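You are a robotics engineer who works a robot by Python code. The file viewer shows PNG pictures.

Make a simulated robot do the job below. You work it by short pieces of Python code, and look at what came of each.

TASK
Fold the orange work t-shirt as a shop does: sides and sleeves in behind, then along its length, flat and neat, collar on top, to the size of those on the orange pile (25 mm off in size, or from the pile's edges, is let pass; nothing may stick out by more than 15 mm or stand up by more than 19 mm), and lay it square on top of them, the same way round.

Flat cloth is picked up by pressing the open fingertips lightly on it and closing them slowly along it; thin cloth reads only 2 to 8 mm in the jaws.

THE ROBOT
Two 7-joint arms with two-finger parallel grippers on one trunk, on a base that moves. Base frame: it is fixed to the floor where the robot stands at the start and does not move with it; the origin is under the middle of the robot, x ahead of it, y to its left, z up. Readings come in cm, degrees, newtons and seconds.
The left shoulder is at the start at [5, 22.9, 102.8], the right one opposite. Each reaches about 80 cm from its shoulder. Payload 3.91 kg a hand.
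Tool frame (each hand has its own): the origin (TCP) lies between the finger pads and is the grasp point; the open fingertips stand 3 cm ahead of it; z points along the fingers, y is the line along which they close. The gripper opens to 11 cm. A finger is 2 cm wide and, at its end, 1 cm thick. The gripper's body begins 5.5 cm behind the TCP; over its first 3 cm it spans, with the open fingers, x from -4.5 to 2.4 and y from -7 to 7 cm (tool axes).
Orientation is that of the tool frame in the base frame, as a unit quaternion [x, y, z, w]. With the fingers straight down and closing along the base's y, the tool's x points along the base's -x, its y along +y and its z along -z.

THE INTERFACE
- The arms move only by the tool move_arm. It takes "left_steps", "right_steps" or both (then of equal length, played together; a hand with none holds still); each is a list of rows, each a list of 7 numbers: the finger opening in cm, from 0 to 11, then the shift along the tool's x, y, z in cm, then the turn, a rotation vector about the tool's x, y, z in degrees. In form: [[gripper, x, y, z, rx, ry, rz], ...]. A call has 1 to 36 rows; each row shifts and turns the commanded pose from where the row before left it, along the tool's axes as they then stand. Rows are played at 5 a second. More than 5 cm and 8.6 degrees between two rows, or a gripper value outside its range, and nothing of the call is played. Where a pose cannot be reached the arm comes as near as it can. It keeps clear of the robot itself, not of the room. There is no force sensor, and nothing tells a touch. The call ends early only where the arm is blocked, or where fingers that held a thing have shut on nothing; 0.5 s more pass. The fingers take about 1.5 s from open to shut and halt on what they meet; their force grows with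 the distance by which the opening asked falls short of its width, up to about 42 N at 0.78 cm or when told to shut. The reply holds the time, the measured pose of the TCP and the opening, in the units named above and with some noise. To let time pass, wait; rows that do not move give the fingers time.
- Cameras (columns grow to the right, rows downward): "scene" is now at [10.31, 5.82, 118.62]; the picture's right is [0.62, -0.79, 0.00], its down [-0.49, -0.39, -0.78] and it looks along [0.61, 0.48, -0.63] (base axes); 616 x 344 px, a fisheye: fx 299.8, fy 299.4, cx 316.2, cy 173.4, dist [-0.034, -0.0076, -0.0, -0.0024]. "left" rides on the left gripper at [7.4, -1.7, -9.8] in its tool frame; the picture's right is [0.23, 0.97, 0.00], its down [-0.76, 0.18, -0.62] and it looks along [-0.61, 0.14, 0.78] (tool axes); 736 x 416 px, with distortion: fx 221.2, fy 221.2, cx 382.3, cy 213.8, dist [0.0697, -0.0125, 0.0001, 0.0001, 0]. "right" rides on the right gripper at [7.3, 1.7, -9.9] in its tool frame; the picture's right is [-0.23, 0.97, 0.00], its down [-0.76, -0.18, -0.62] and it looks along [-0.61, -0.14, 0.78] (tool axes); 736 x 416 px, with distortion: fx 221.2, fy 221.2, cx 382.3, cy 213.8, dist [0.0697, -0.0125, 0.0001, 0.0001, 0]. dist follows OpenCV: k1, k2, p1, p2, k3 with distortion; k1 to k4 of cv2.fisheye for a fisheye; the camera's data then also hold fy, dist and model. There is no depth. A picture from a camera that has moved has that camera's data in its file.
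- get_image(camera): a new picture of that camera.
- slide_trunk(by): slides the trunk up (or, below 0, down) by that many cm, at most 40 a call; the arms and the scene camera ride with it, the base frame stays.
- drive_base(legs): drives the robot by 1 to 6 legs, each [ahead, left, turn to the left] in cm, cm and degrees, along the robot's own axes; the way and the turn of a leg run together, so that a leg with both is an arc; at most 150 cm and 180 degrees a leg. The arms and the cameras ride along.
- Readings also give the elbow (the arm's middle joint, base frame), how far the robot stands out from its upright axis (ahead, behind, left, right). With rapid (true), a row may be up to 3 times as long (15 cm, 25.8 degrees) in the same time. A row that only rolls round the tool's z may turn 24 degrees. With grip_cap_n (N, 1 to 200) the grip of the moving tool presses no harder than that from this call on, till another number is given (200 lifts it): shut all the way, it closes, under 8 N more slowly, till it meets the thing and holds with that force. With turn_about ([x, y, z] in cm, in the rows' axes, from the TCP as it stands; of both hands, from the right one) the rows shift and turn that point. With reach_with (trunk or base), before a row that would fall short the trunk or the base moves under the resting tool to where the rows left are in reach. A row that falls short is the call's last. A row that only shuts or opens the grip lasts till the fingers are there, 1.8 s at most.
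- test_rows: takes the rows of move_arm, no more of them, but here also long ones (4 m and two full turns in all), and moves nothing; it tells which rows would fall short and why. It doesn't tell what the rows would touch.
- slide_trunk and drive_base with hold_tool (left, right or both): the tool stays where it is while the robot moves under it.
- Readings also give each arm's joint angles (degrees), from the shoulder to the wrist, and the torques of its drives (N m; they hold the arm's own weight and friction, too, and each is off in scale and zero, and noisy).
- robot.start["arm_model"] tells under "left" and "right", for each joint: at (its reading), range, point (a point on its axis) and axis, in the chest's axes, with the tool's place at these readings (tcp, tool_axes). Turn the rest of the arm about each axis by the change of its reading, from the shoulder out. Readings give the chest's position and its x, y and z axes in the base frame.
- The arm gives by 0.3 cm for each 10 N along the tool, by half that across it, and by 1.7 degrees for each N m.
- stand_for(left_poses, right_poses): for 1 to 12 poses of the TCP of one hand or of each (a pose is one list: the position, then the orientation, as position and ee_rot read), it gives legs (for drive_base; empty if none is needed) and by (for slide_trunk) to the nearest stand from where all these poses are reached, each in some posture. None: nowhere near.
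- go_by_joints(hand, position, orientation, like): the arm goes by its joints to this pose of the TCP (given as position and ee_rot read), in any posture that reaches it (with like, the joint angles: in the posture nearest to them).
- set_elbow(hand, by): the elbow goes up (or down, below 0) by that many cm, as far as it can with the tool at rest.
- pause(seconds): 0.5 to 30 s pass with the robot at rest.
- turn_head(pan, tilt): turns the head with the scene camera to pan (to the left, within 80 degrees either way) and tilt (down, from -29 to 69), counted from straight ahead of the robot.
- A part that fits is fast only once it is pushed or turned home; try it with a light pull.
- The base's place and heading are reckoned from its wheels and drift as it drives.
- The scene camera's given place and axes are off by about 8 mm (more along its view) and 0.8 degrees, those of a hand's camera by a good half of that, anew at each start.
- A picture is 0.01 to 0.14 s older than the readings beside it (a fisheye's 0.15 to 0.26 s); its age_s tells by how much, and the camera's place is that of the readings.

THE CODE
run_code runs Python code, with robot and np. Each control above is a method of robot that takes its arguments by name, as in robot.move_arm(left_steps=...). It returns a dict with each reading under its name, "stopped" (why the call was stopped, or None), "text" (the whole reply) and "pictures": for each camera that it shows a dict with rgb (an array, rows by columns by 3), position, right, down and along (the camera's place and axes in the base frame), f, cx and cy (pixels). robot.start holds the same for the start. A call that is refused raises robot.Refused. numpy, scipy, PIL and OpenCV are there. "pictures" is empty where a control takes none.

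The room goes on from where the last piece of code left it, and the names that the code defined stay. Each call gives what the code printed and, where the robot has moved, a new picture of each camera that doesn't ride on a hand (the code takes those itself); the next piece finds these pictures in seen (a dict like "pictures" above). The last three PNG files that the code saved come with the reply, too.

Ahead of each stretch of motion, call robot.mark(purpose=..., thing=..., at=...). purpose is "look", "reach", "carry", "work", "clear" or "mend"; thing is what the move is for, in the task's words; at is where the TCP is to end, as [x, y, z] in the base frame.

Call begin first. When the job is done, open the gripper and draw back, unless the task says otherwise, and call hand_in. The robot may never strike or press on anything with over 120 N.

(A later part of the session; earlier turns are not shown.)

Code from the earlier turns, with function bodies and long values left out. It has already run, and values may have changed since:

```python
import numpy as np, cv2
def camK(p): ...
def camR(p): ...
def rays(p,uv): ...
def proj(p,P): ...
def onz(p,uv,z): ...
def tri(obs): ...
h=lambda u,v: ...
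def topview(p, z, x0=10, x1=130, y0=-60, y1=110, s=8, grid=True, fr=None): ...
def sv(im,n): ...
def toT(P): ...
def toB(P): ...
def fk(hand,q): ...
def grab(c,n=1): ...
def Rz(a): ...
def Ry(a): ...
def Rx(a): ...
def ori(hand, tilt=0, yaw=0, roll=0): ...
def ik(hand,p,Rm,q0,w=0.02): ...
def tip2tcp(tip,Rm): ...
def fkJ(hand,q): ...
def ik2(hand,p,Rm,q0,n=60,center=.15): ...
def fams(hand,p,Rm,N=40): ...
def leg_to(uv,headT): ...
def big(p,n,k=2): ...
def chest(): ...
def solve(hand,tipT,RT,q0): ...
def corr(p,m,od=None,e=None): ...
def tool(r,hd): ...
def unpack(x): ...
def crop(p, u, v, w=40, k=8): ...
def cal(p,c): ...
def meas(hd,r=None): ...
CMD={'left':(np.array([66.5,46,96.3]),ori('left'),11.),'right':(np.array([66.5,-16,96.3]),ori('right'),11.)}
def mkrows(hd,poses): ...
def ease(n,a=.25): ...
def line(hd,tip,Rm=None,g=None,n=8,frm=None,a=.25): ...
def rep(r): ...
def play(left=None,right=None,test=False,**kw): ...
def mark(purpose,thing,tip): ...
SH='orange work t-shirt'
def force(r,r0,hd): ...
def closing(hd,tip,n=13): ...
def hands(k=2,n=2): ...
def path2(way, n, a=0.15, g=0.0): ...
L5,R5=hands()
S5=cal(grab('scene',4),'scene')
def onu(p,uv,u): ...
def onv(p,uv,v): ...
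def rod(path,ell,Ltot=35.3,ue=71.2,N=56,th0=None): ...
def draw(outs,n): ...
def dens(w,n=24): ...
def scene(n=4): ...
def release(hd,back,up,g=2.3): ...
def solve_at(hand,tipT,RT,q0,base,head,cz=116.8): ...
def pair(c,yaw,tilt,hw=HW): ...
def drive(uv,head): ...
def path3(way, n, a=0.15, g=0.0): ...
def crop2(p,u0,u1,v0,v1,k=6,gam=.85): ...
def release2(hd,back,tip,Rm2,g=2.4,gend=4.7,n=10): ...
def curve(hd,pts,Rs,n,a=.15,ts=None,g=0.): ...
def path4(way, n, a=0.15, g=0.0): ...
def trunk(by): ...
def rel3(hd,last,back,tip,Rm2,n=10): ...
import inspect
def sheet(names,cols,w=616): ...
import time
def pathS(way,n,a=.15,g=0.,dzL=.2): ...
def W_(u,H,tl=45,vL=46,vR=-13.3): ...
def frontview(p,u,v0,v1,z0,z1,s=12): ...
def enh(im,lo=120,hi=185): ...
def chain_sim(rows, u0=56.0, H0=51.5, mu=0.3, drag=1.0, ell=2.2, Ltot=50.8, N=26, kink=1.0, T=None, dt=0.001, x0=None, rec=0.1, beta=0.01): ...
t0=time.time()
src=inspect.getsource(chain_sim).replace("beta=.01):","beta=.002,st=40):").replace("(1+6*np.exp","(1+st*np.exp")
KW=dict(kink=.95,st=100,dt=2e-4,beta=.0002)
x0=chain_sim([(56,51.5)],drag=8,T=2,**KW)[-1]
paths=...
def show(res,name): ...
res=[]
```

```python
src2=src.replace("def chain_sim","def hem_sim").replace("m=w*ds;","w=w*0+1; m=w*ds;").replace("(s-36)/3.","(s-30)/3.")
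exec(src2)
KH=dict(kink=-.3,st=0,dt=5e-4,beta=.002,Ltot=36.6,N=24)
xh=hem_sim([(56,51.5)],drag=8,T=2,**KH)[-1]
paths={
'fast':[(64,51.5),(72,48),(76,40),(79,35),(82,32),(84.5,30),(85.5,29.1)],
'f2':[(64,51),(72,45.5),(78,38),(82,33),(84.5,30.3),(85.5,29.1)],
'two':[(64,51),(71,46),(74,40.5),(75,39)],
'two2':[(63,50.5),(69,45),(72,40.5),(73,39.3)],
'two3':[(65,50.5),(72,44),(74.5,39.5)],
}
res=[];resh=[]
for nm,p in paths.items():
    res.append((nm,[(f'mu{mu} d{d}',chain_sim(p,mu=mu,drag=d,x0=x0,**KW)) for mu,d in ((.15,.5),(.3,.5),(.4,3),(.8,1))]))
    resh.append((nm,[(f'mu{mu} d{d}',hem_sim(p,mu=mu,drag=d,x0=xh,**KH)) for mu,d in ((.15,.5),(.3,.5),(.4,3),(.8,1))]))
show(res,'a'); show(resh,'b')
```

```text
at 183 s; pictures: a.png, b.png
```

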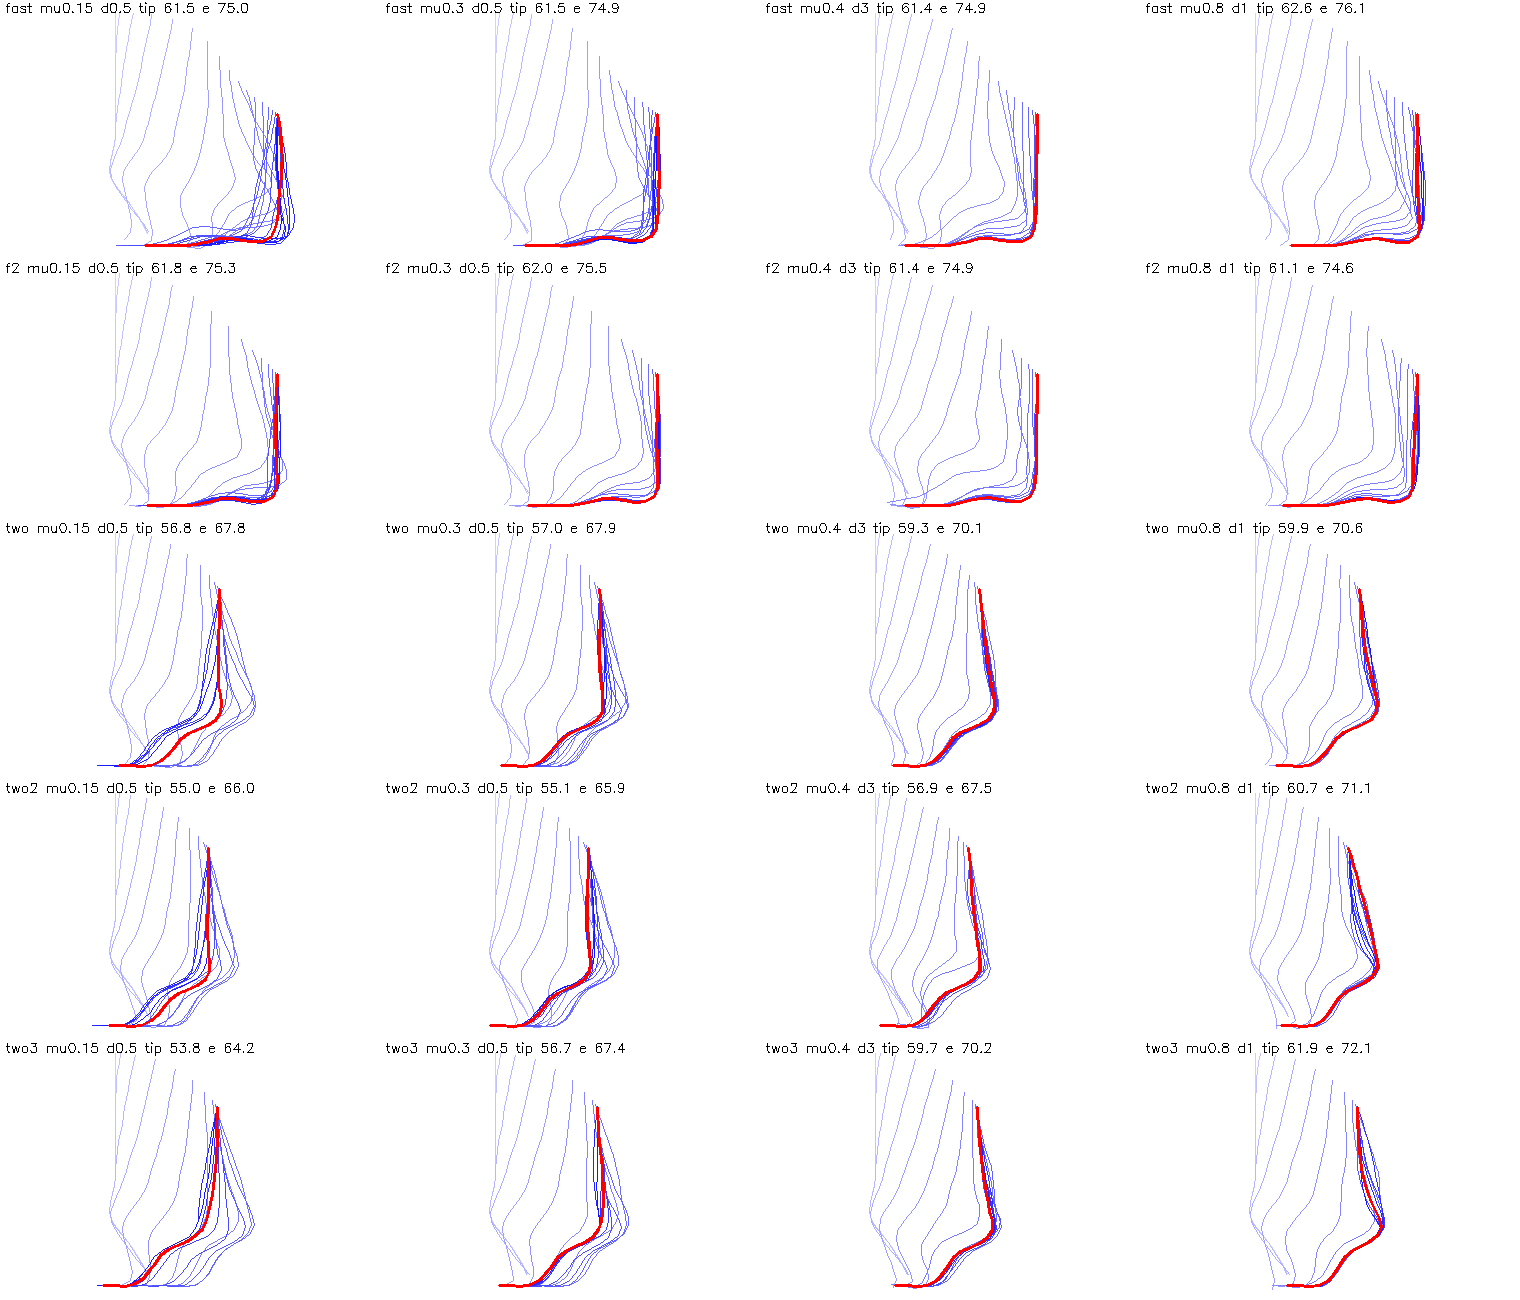

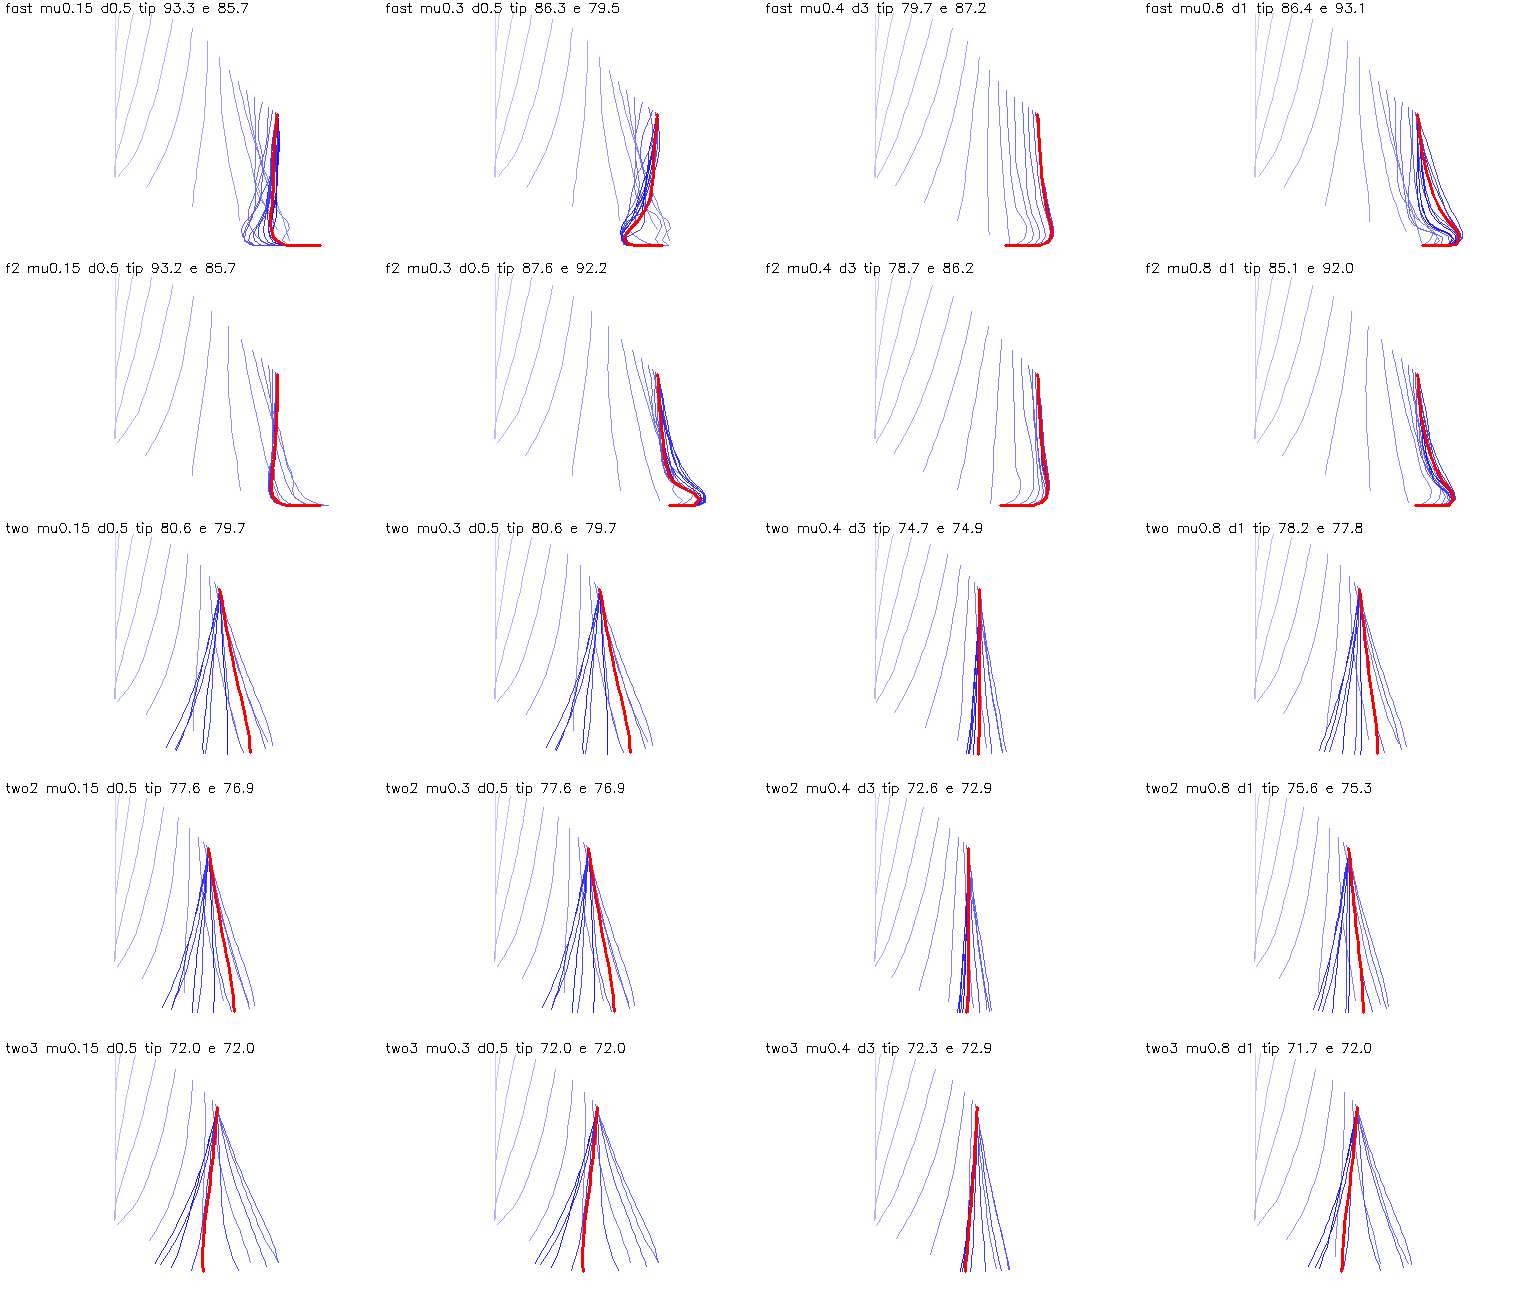

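```python
def rowsS(ws): 
    return ([(np.array([w[0],w[2],w[4]+.2]),ori('left',w[5]),0.) for w in ws],[(np.array([w[1],w[3],w[4]-.2]),ori('right',w[5]),0.) for w in ws])
ws=[W_(64,51,48,46.05,-13.4),W_(71,46,47,46.1,-13.5),W_(74,40.5,46,46.2,-13.6),W_(75,39,45,46.25,-13.65)]
pl,pr=rowsS(ws)
mark('work',SH,pr[-1][0])
r=play(pl,pr,rapid=True)
time.sleep(1.0)
L36,R36=hands(2,1); S36=scene(3); big(S36,'s',2)
```

```text
t 184.3 stopped None chest z 111.1
  left tip [ 75.    46.23 119.13] err [ 0.   -0.02 -0.17] rot [ 0.1 -0.  -0.3] g 0.27 q [130, 55, -102, 92, 87, -74, -53] tq [12.42, -4.25, 6.08, -2.96, -0.58, 0.62, 0.01]
  right tip [ 75.13 -13.34 118.77] err [ 0.13  0.31 -0.13] rot [-0.3 -0.7  0.3] g 0.25 q [131, 53, -103, 95, 86, -74, -48] tq [10.53, -2.91, 5.64, -2.48, -0.69, 0.38, 0.07]
at 187 s; pictures: scene, l.png, r.png, s.png
```

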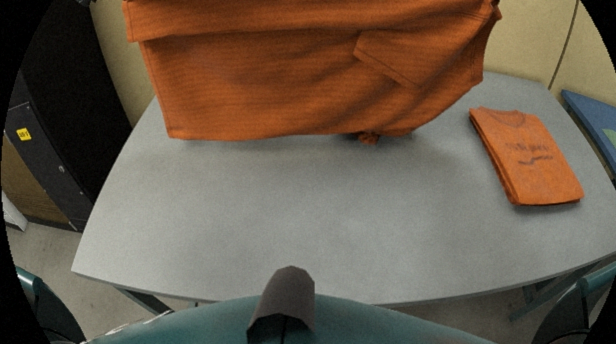

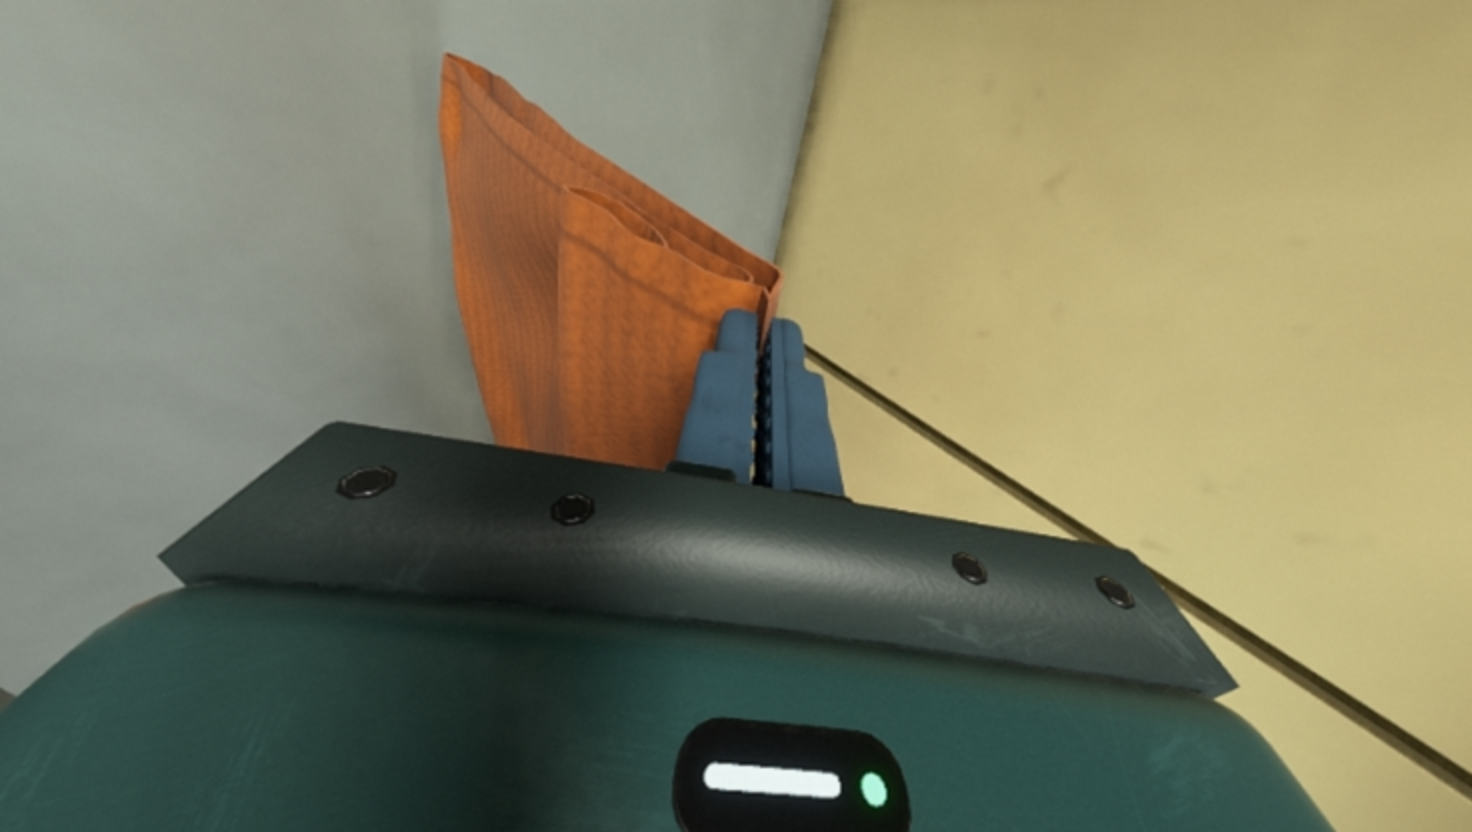

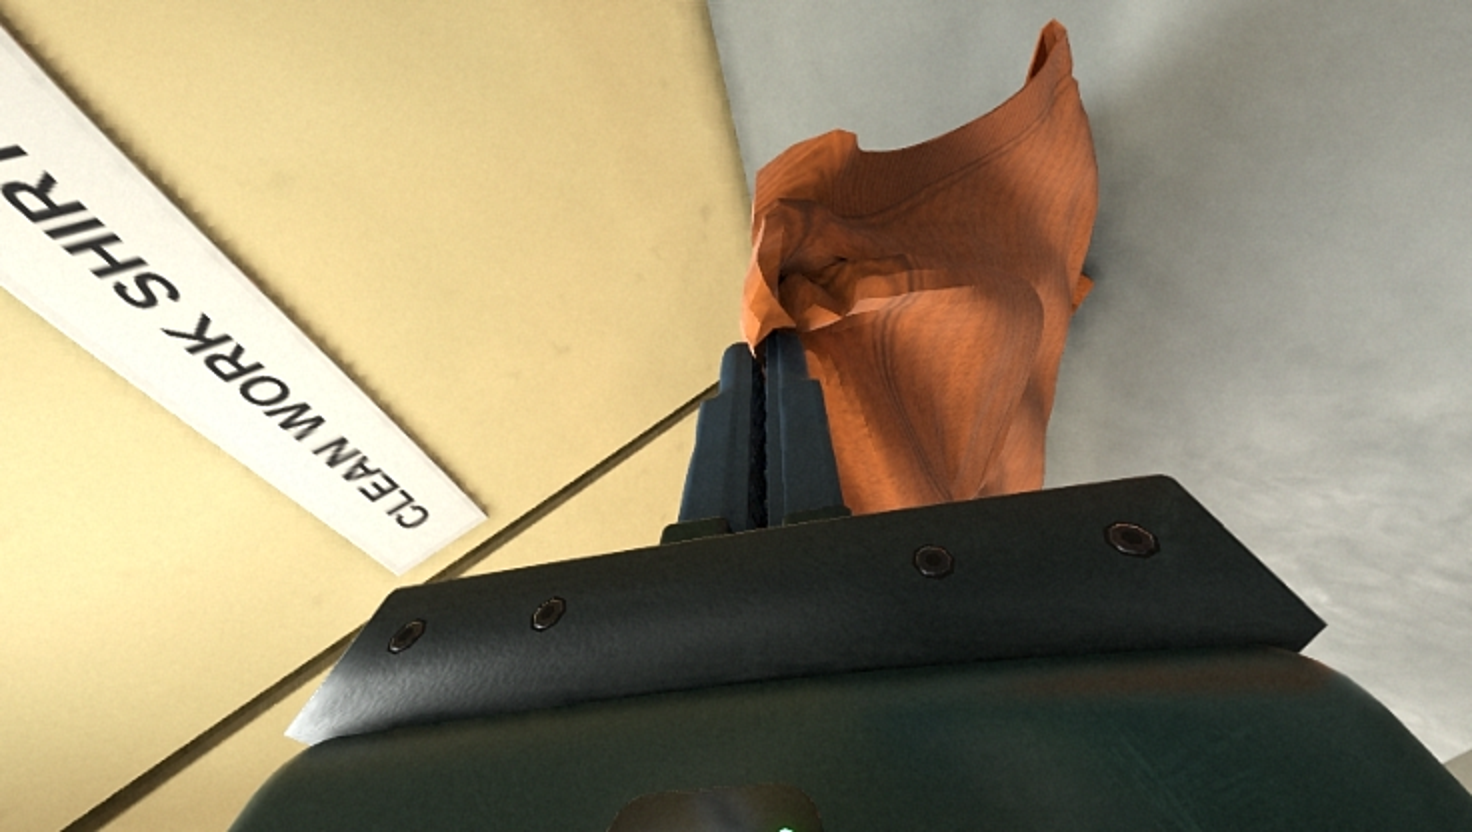

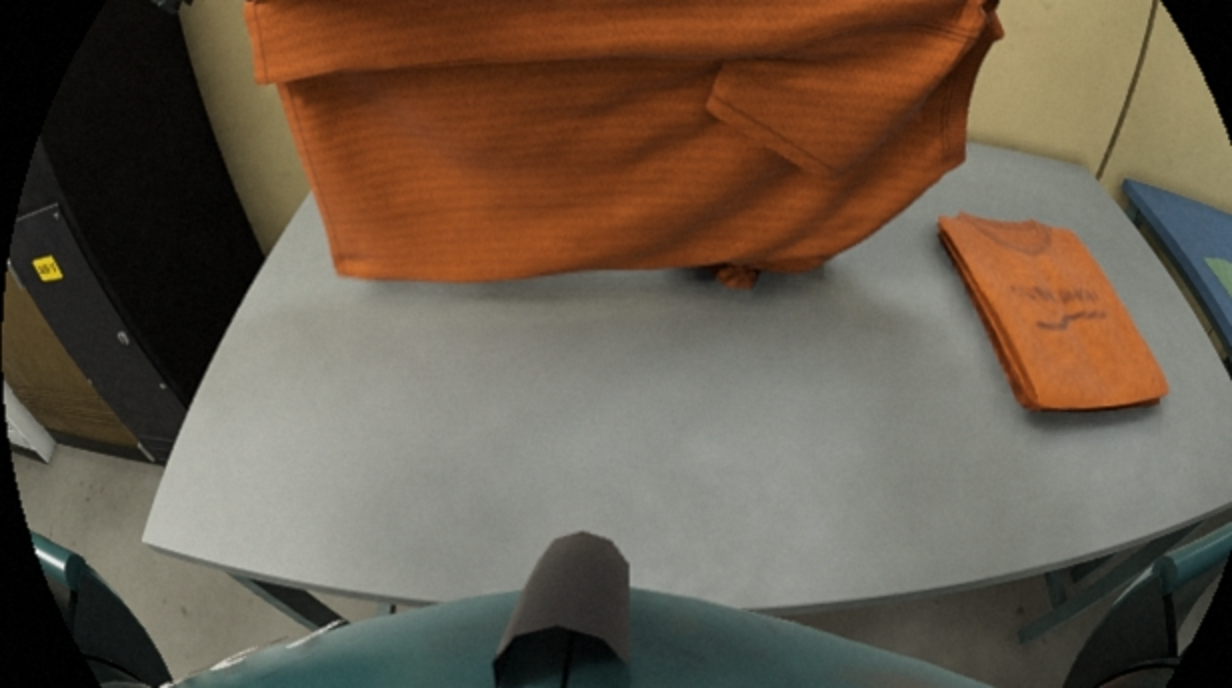

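```python
S36=scene(10); R36=cal(grab('right',4),'right')
sv(crop2(S36,640,900,200,330,k=10,gam=.6),'s')
sv(crop2(R36,980,1160,160,400,k=7,gam=.7),'r')
print(toT(onz(S36,[h(738,289),h(720,280),h(757,270),h(815,270),h(700,266),h(340,276)],80.2)))
X,e=tri([(S36,h(336,272)),(L36,h(446,54))]); print('far hem corner',toT(X),e)
sv(frontview(S36,75,-30,55,75,125,14),'b')
```

```text
[[76.36  2.45 80.2 ]
 [77.82  4.32 80.2 ]
 [79.63 -0.2  80.2 ]
 [79.88 -7.32 80.2 ]
 [80.19  6.4  80.2 ]
 [79.65 50.64 80.2 ]]
far hem corner [78.32 48.69 83.09] [1.16, 1.16]
at 188 s; pictures: s.png, r.png, b.png
```

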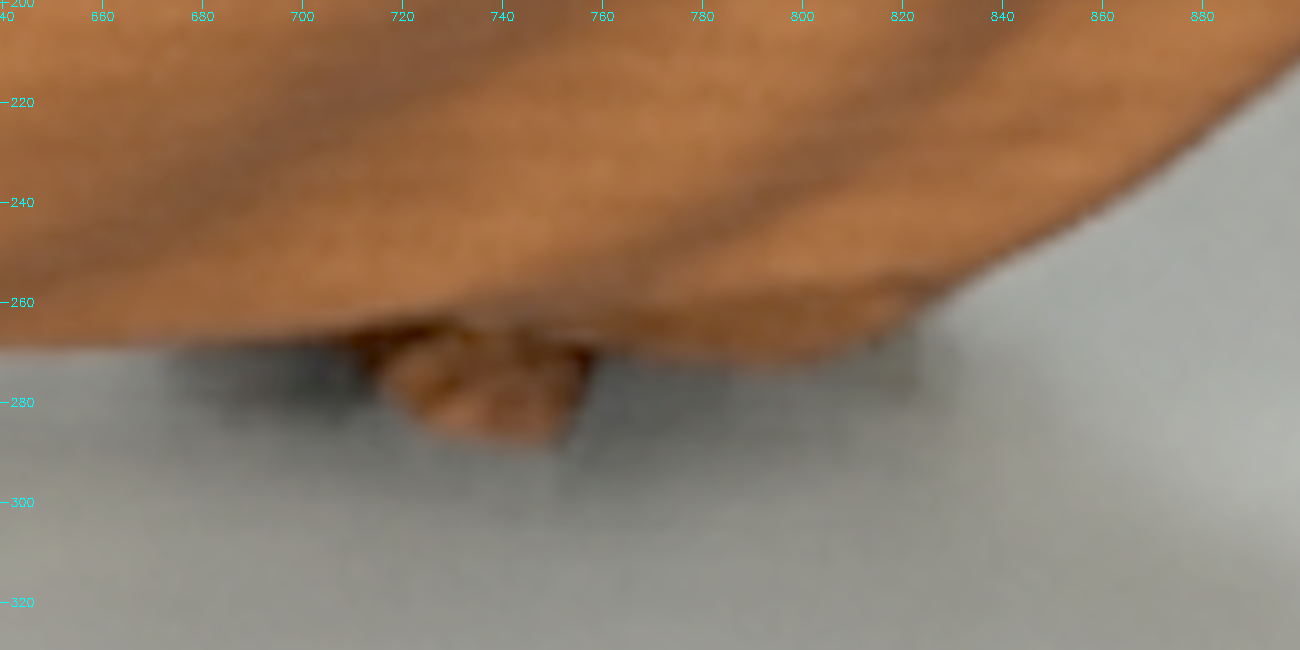

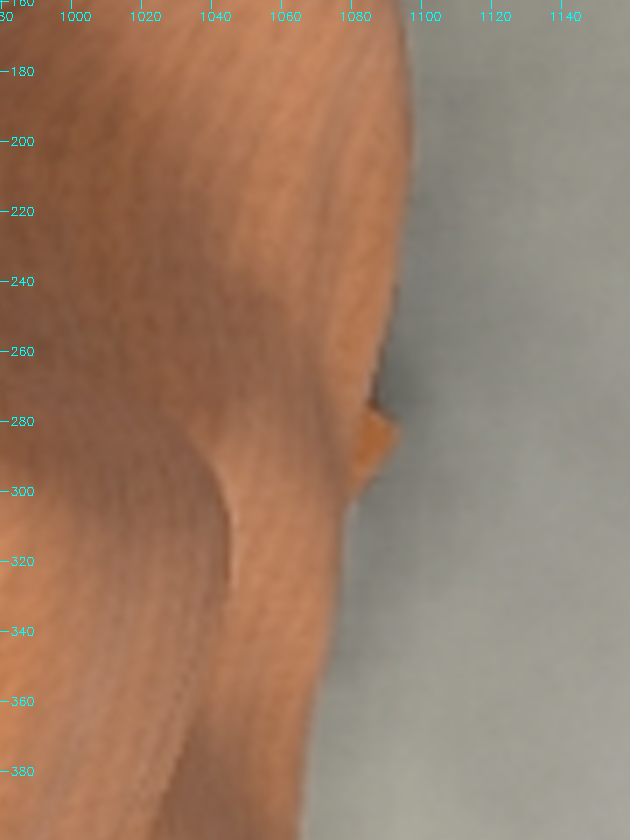

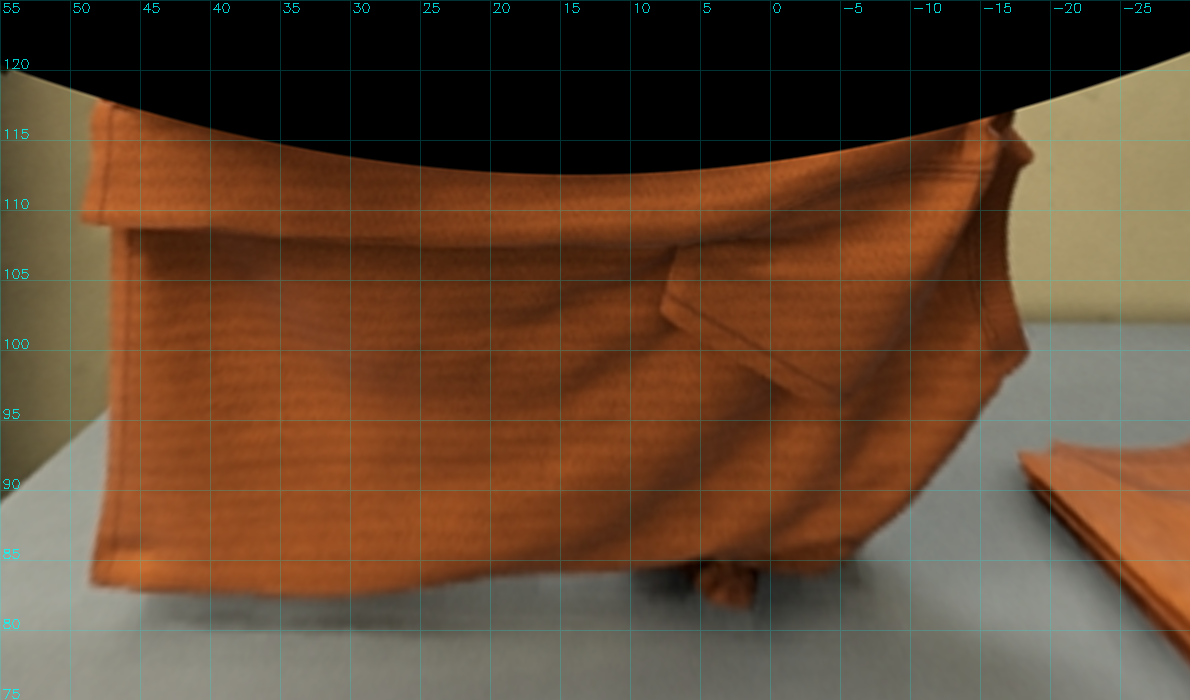

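```python
mark('mend',SH,CMD['right'][0]+[0,0,9])
trunk(9)
S37=scene(4); big(S37,'s',2); L37,R37=hands(2,1)
for tl in (10,0,-10):
    pl=line('left',CMD['left'][0],ori('left',tl),n=10); pr=line('right',CMD['right'][0],ori('right',tl),n=10); print(tl); play(pl,pr,test=True)
```

```text
t 189.4 stopped None chest z 120.05
  left tip [ 75.1   46.25 128.01] err [ 0.1  -0.   -0.29] rot [-0.  -0.  -0.3] g 0.27 q [131, 55, -102, 92, 87, -74, -53] tq [13.02, -5.05, 6.52, -3.49, -0.42, 0.52, -0.04]
  right tip [ 75.18 -13.37 127.62] err [ 0.18  0.28 -0.28] rot [-0.2 -0.4  0.3] g 0.25 q [131, 53, -103, 95, 86, -74, -48] tq [11.16, -3.51, 5.87, -3.18, -0.66, 0.29, 0.02]
10
every row is in reach
0
every row is in reach
-10
left hand would fall short: row 8, 9 (row 8: joint 6 at its end (1 is at the shoulder); short by 0.3 cm and 6.0 degrees; no clear posture reaches the last pose from here; it does with the base 10.0 cm ahead and 0.0 to the left; it does with the tool turned by [11.0, -28.0, 0.0] degrees about the base axes; with reach_with the robot looks for a place from which the rows are in reach)
right hand would fall short: row 8, 9 (row 8: joint 6 at its end (1 is at the shoulder); short by 0.2 cm and 4.0 degrees; no clear posture reaches the last pose from here; it does with the base 10.0 cm ahead and 0.0 to the left; it does with the tool turned by [11.0, -28.0, 0.0] degrees about the base axes; with reach_with the robot looks for a place from which the rows are in reach)
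at 190 s; pictures: scene, s.png, l.png, r.png
```

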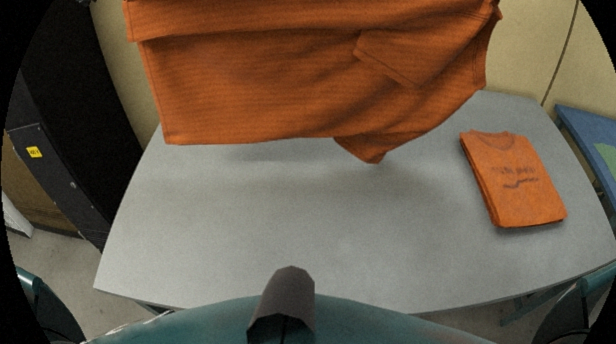

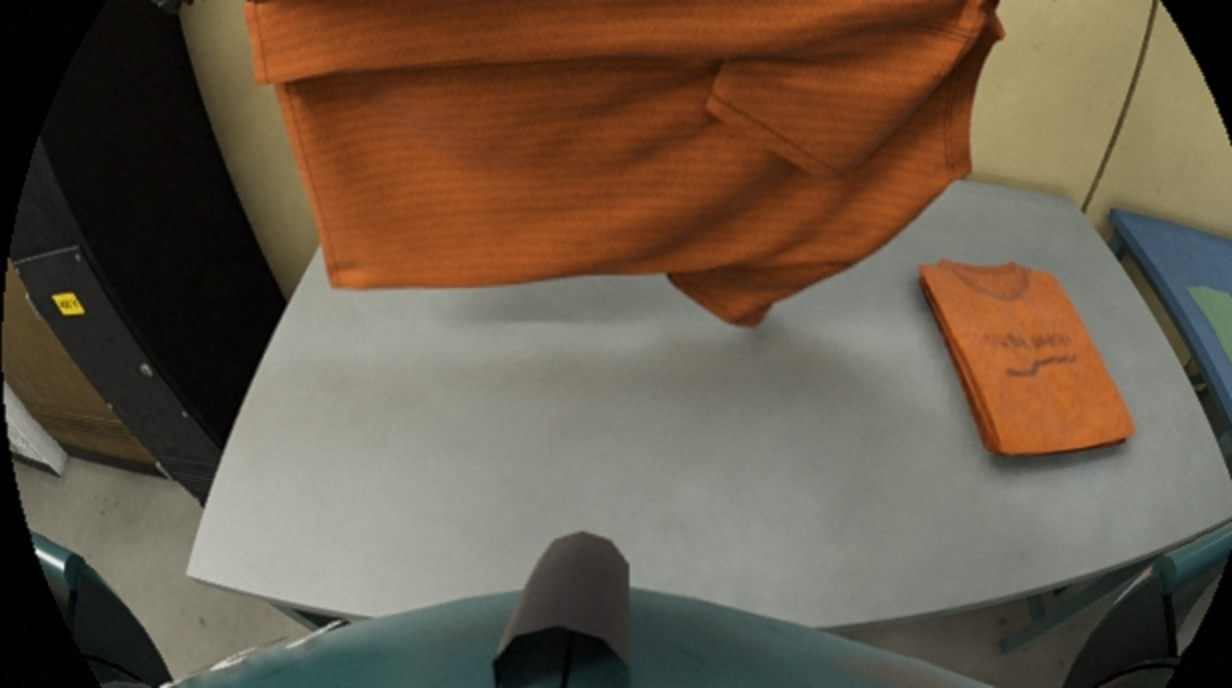

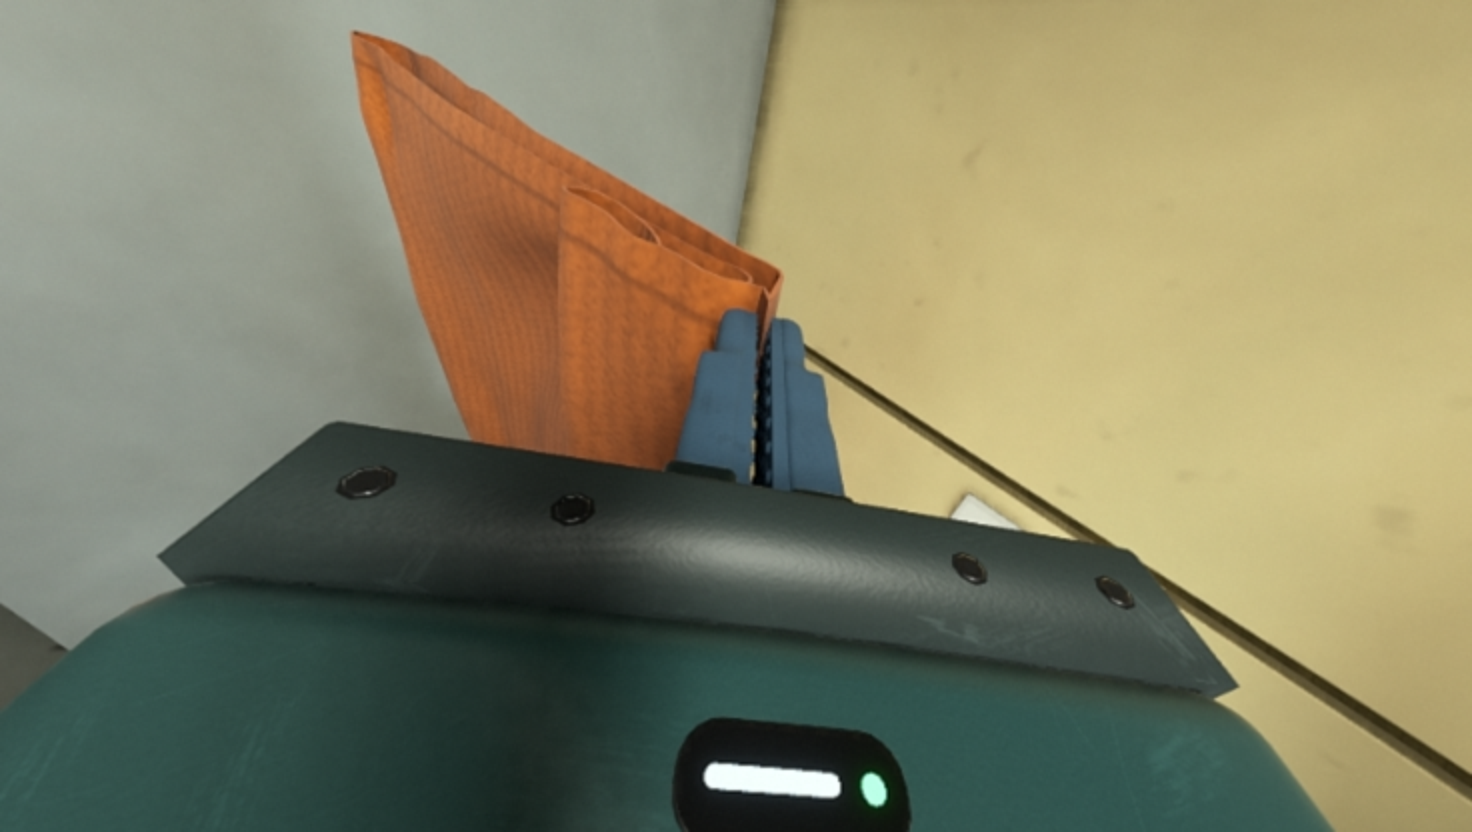

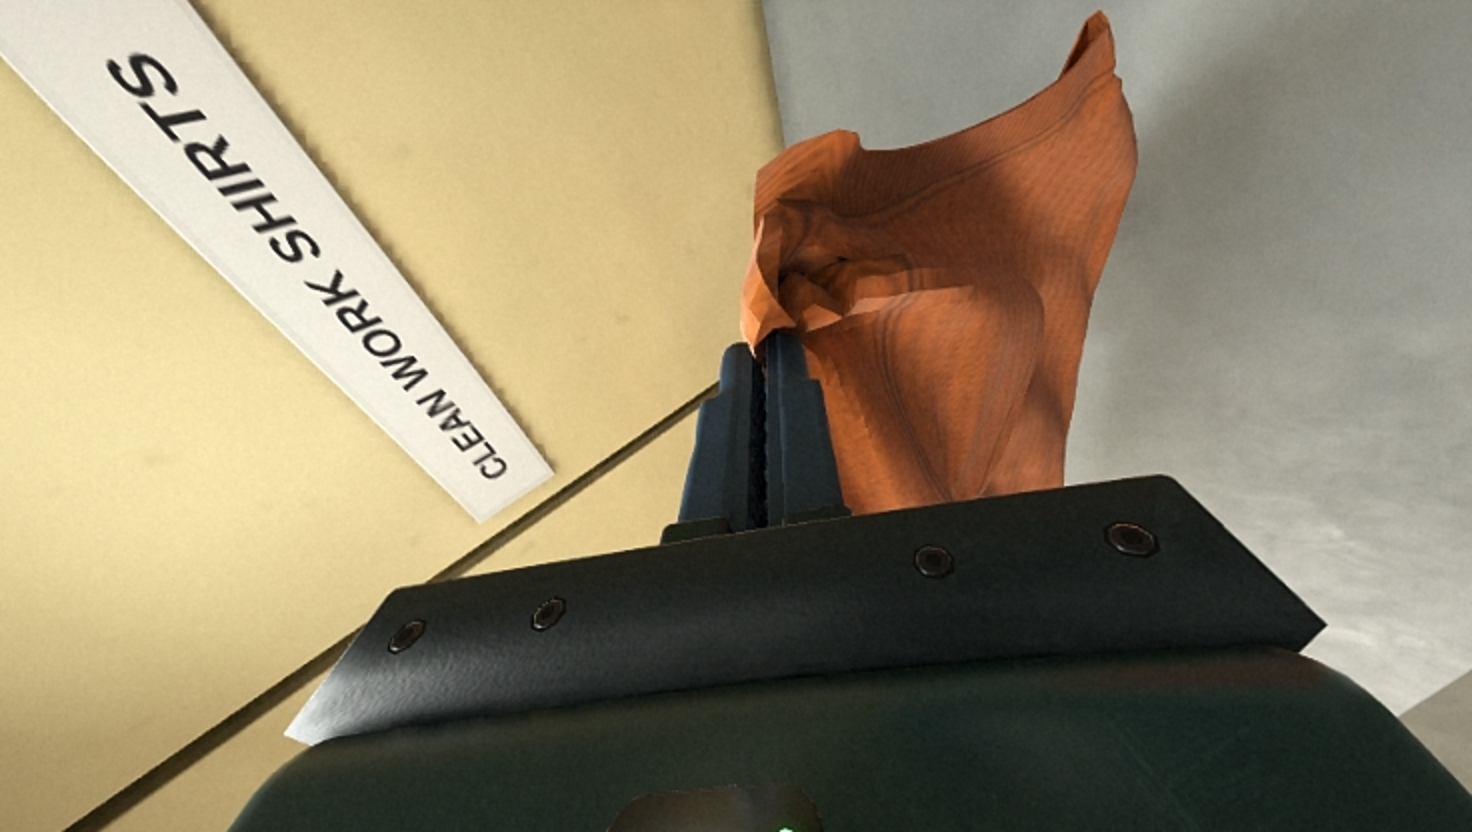

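```python
pr=line('right',CMD['right'][0],ori('right',-2),n=9)
mark('look',SH,pr[-1][0])
r=play(None,pr)
R38=cal(grab('right',5),'right'); big(R38,'r',2); sv(crop2(R38,560,960,0,480,k=5,gam=.75),'a'); S38=scene(6); sv(crop2(S38,620,1020,0,360,k=6,gam=.65),'s')
```

```text
t 193.0 stopped None chest z 120.05
  left tip [ 75.07  46.27 128.13] err [ 0.07  0.02 -0.17] rot [-0.  -0.  -0.3] g 0.27 q [131, 55, -102, 92, 87, -74, -53] tq [12.08, -4.39, 6.1, -2.91, -0.48, 0.66, -0.02]
  right tip [ 75.14 -13.3  127.77] err [ 0.14  0.35 -0.13] rot [-0.4 -2.   0.2] g 0.23 q [124, 10, -135, 12, 134, -115, -91] tq [15.24, 0.05, 0.58, -3.25, -0.31, -0.12, 0.13]
at 194 s; pictures: scene, r.png, a.png, s.png
```

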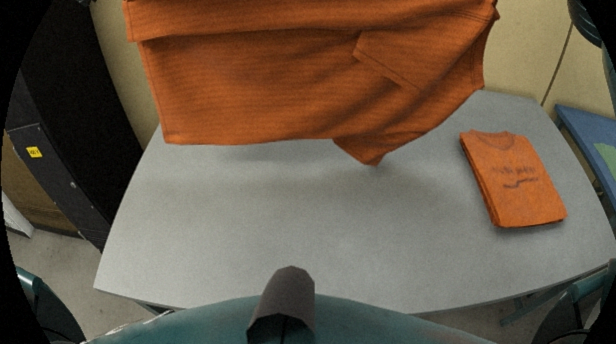

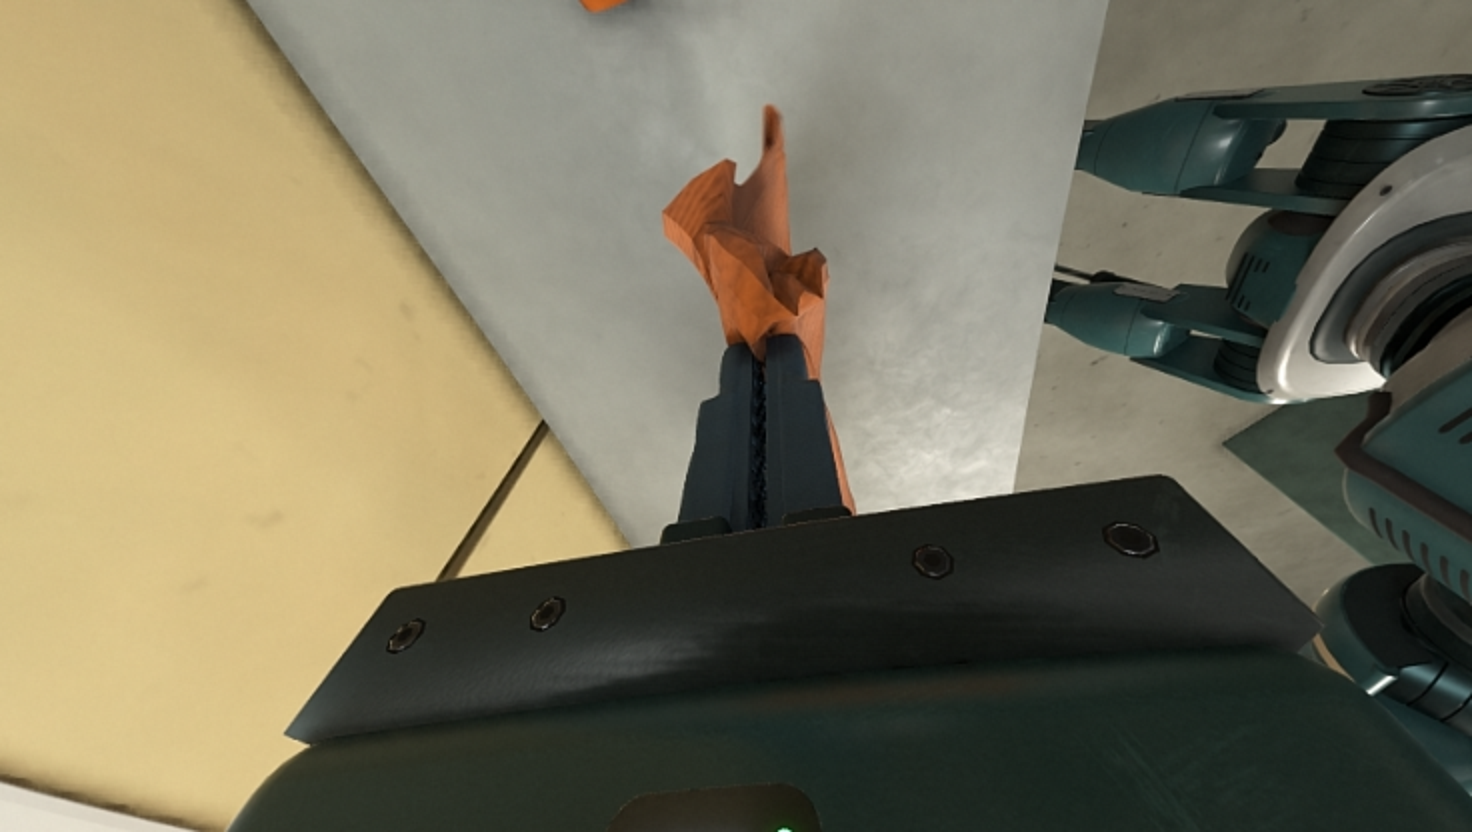

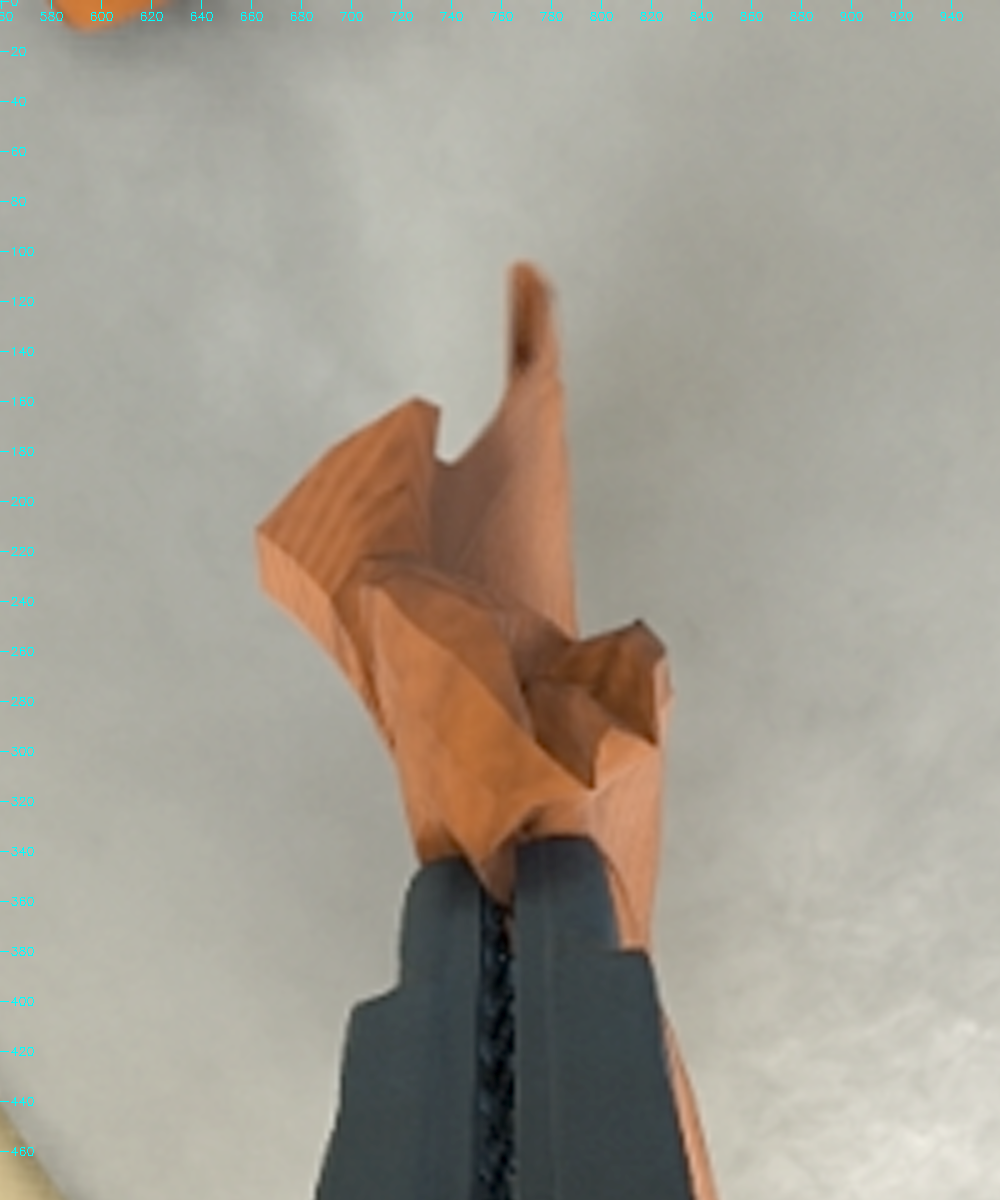

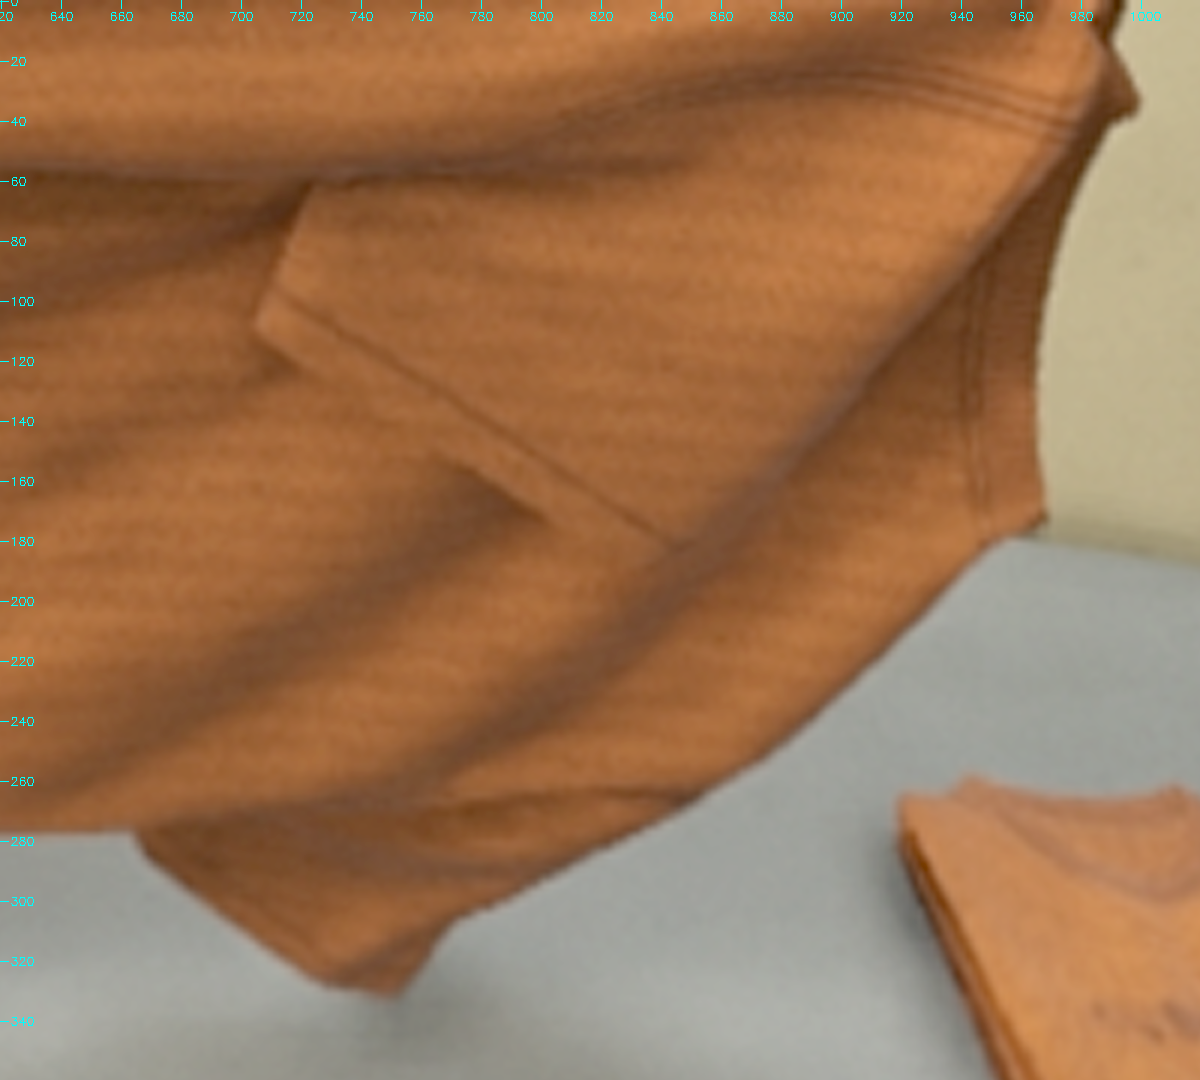

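```python
for nm,o in [('near collar tip',[(S38,h(999,35)),(R38,h(730,160))]),('near collar tip37',[(S37,h(1003,35)),(R37,h(848,131))]),('far collar tip',[(S38,h(968,172)),(R38,h(769,105))]),
  ('near shoulder pt',[(S37,h(978,43)),(R37,h(905,290))]),('near sleeve tip',[(S37,h(842,190)),(R37,h(1043,305))])]:
    X,e=tri(o); print(nm,toT(X),e)
X,e=tri([(S37,h(329,286)),(L37,h(353,33))]); print('far hem',toT(X),e)
X,e=tri([(S37,h(254,83)),(L37,h(564,187))]); print('near hem',toT(X),e)
sv(frontview(S38,75,-30,55,75,130,16),'b')
sv(frontview(S5,51,-30,55,75,135,16),'c')
sv(np.hstack([crop2(L5,380,860,0,480,k=3,gam=.7)[:,::-1],crop2(R37,700,1180,0,480,k=3,gam=.7)]),'a')
```

```text
near collar tip [ 75.2  -18.49 122.59] [0.02, 0.02]
near collar tip37 [ 74.87 -18.62 122.84] [0.08, 0.08]
far collar tip [ 73.69 -18.73 108.08] [0.2, 0.2]
near shoulder pt [ 72.84 -14.3  122.38] [0.65, 0.65]
near sleeve tip [ 74.11  -5.14 104.87] [0.59, 0.59]
far hem [74.11 48.3  92.84] [0.35, 0.35]
near hem [ 73.53  48.02 118.92] [0.2, 0.2]
at 194 s; pictures: b.png, c.png, a.png
```

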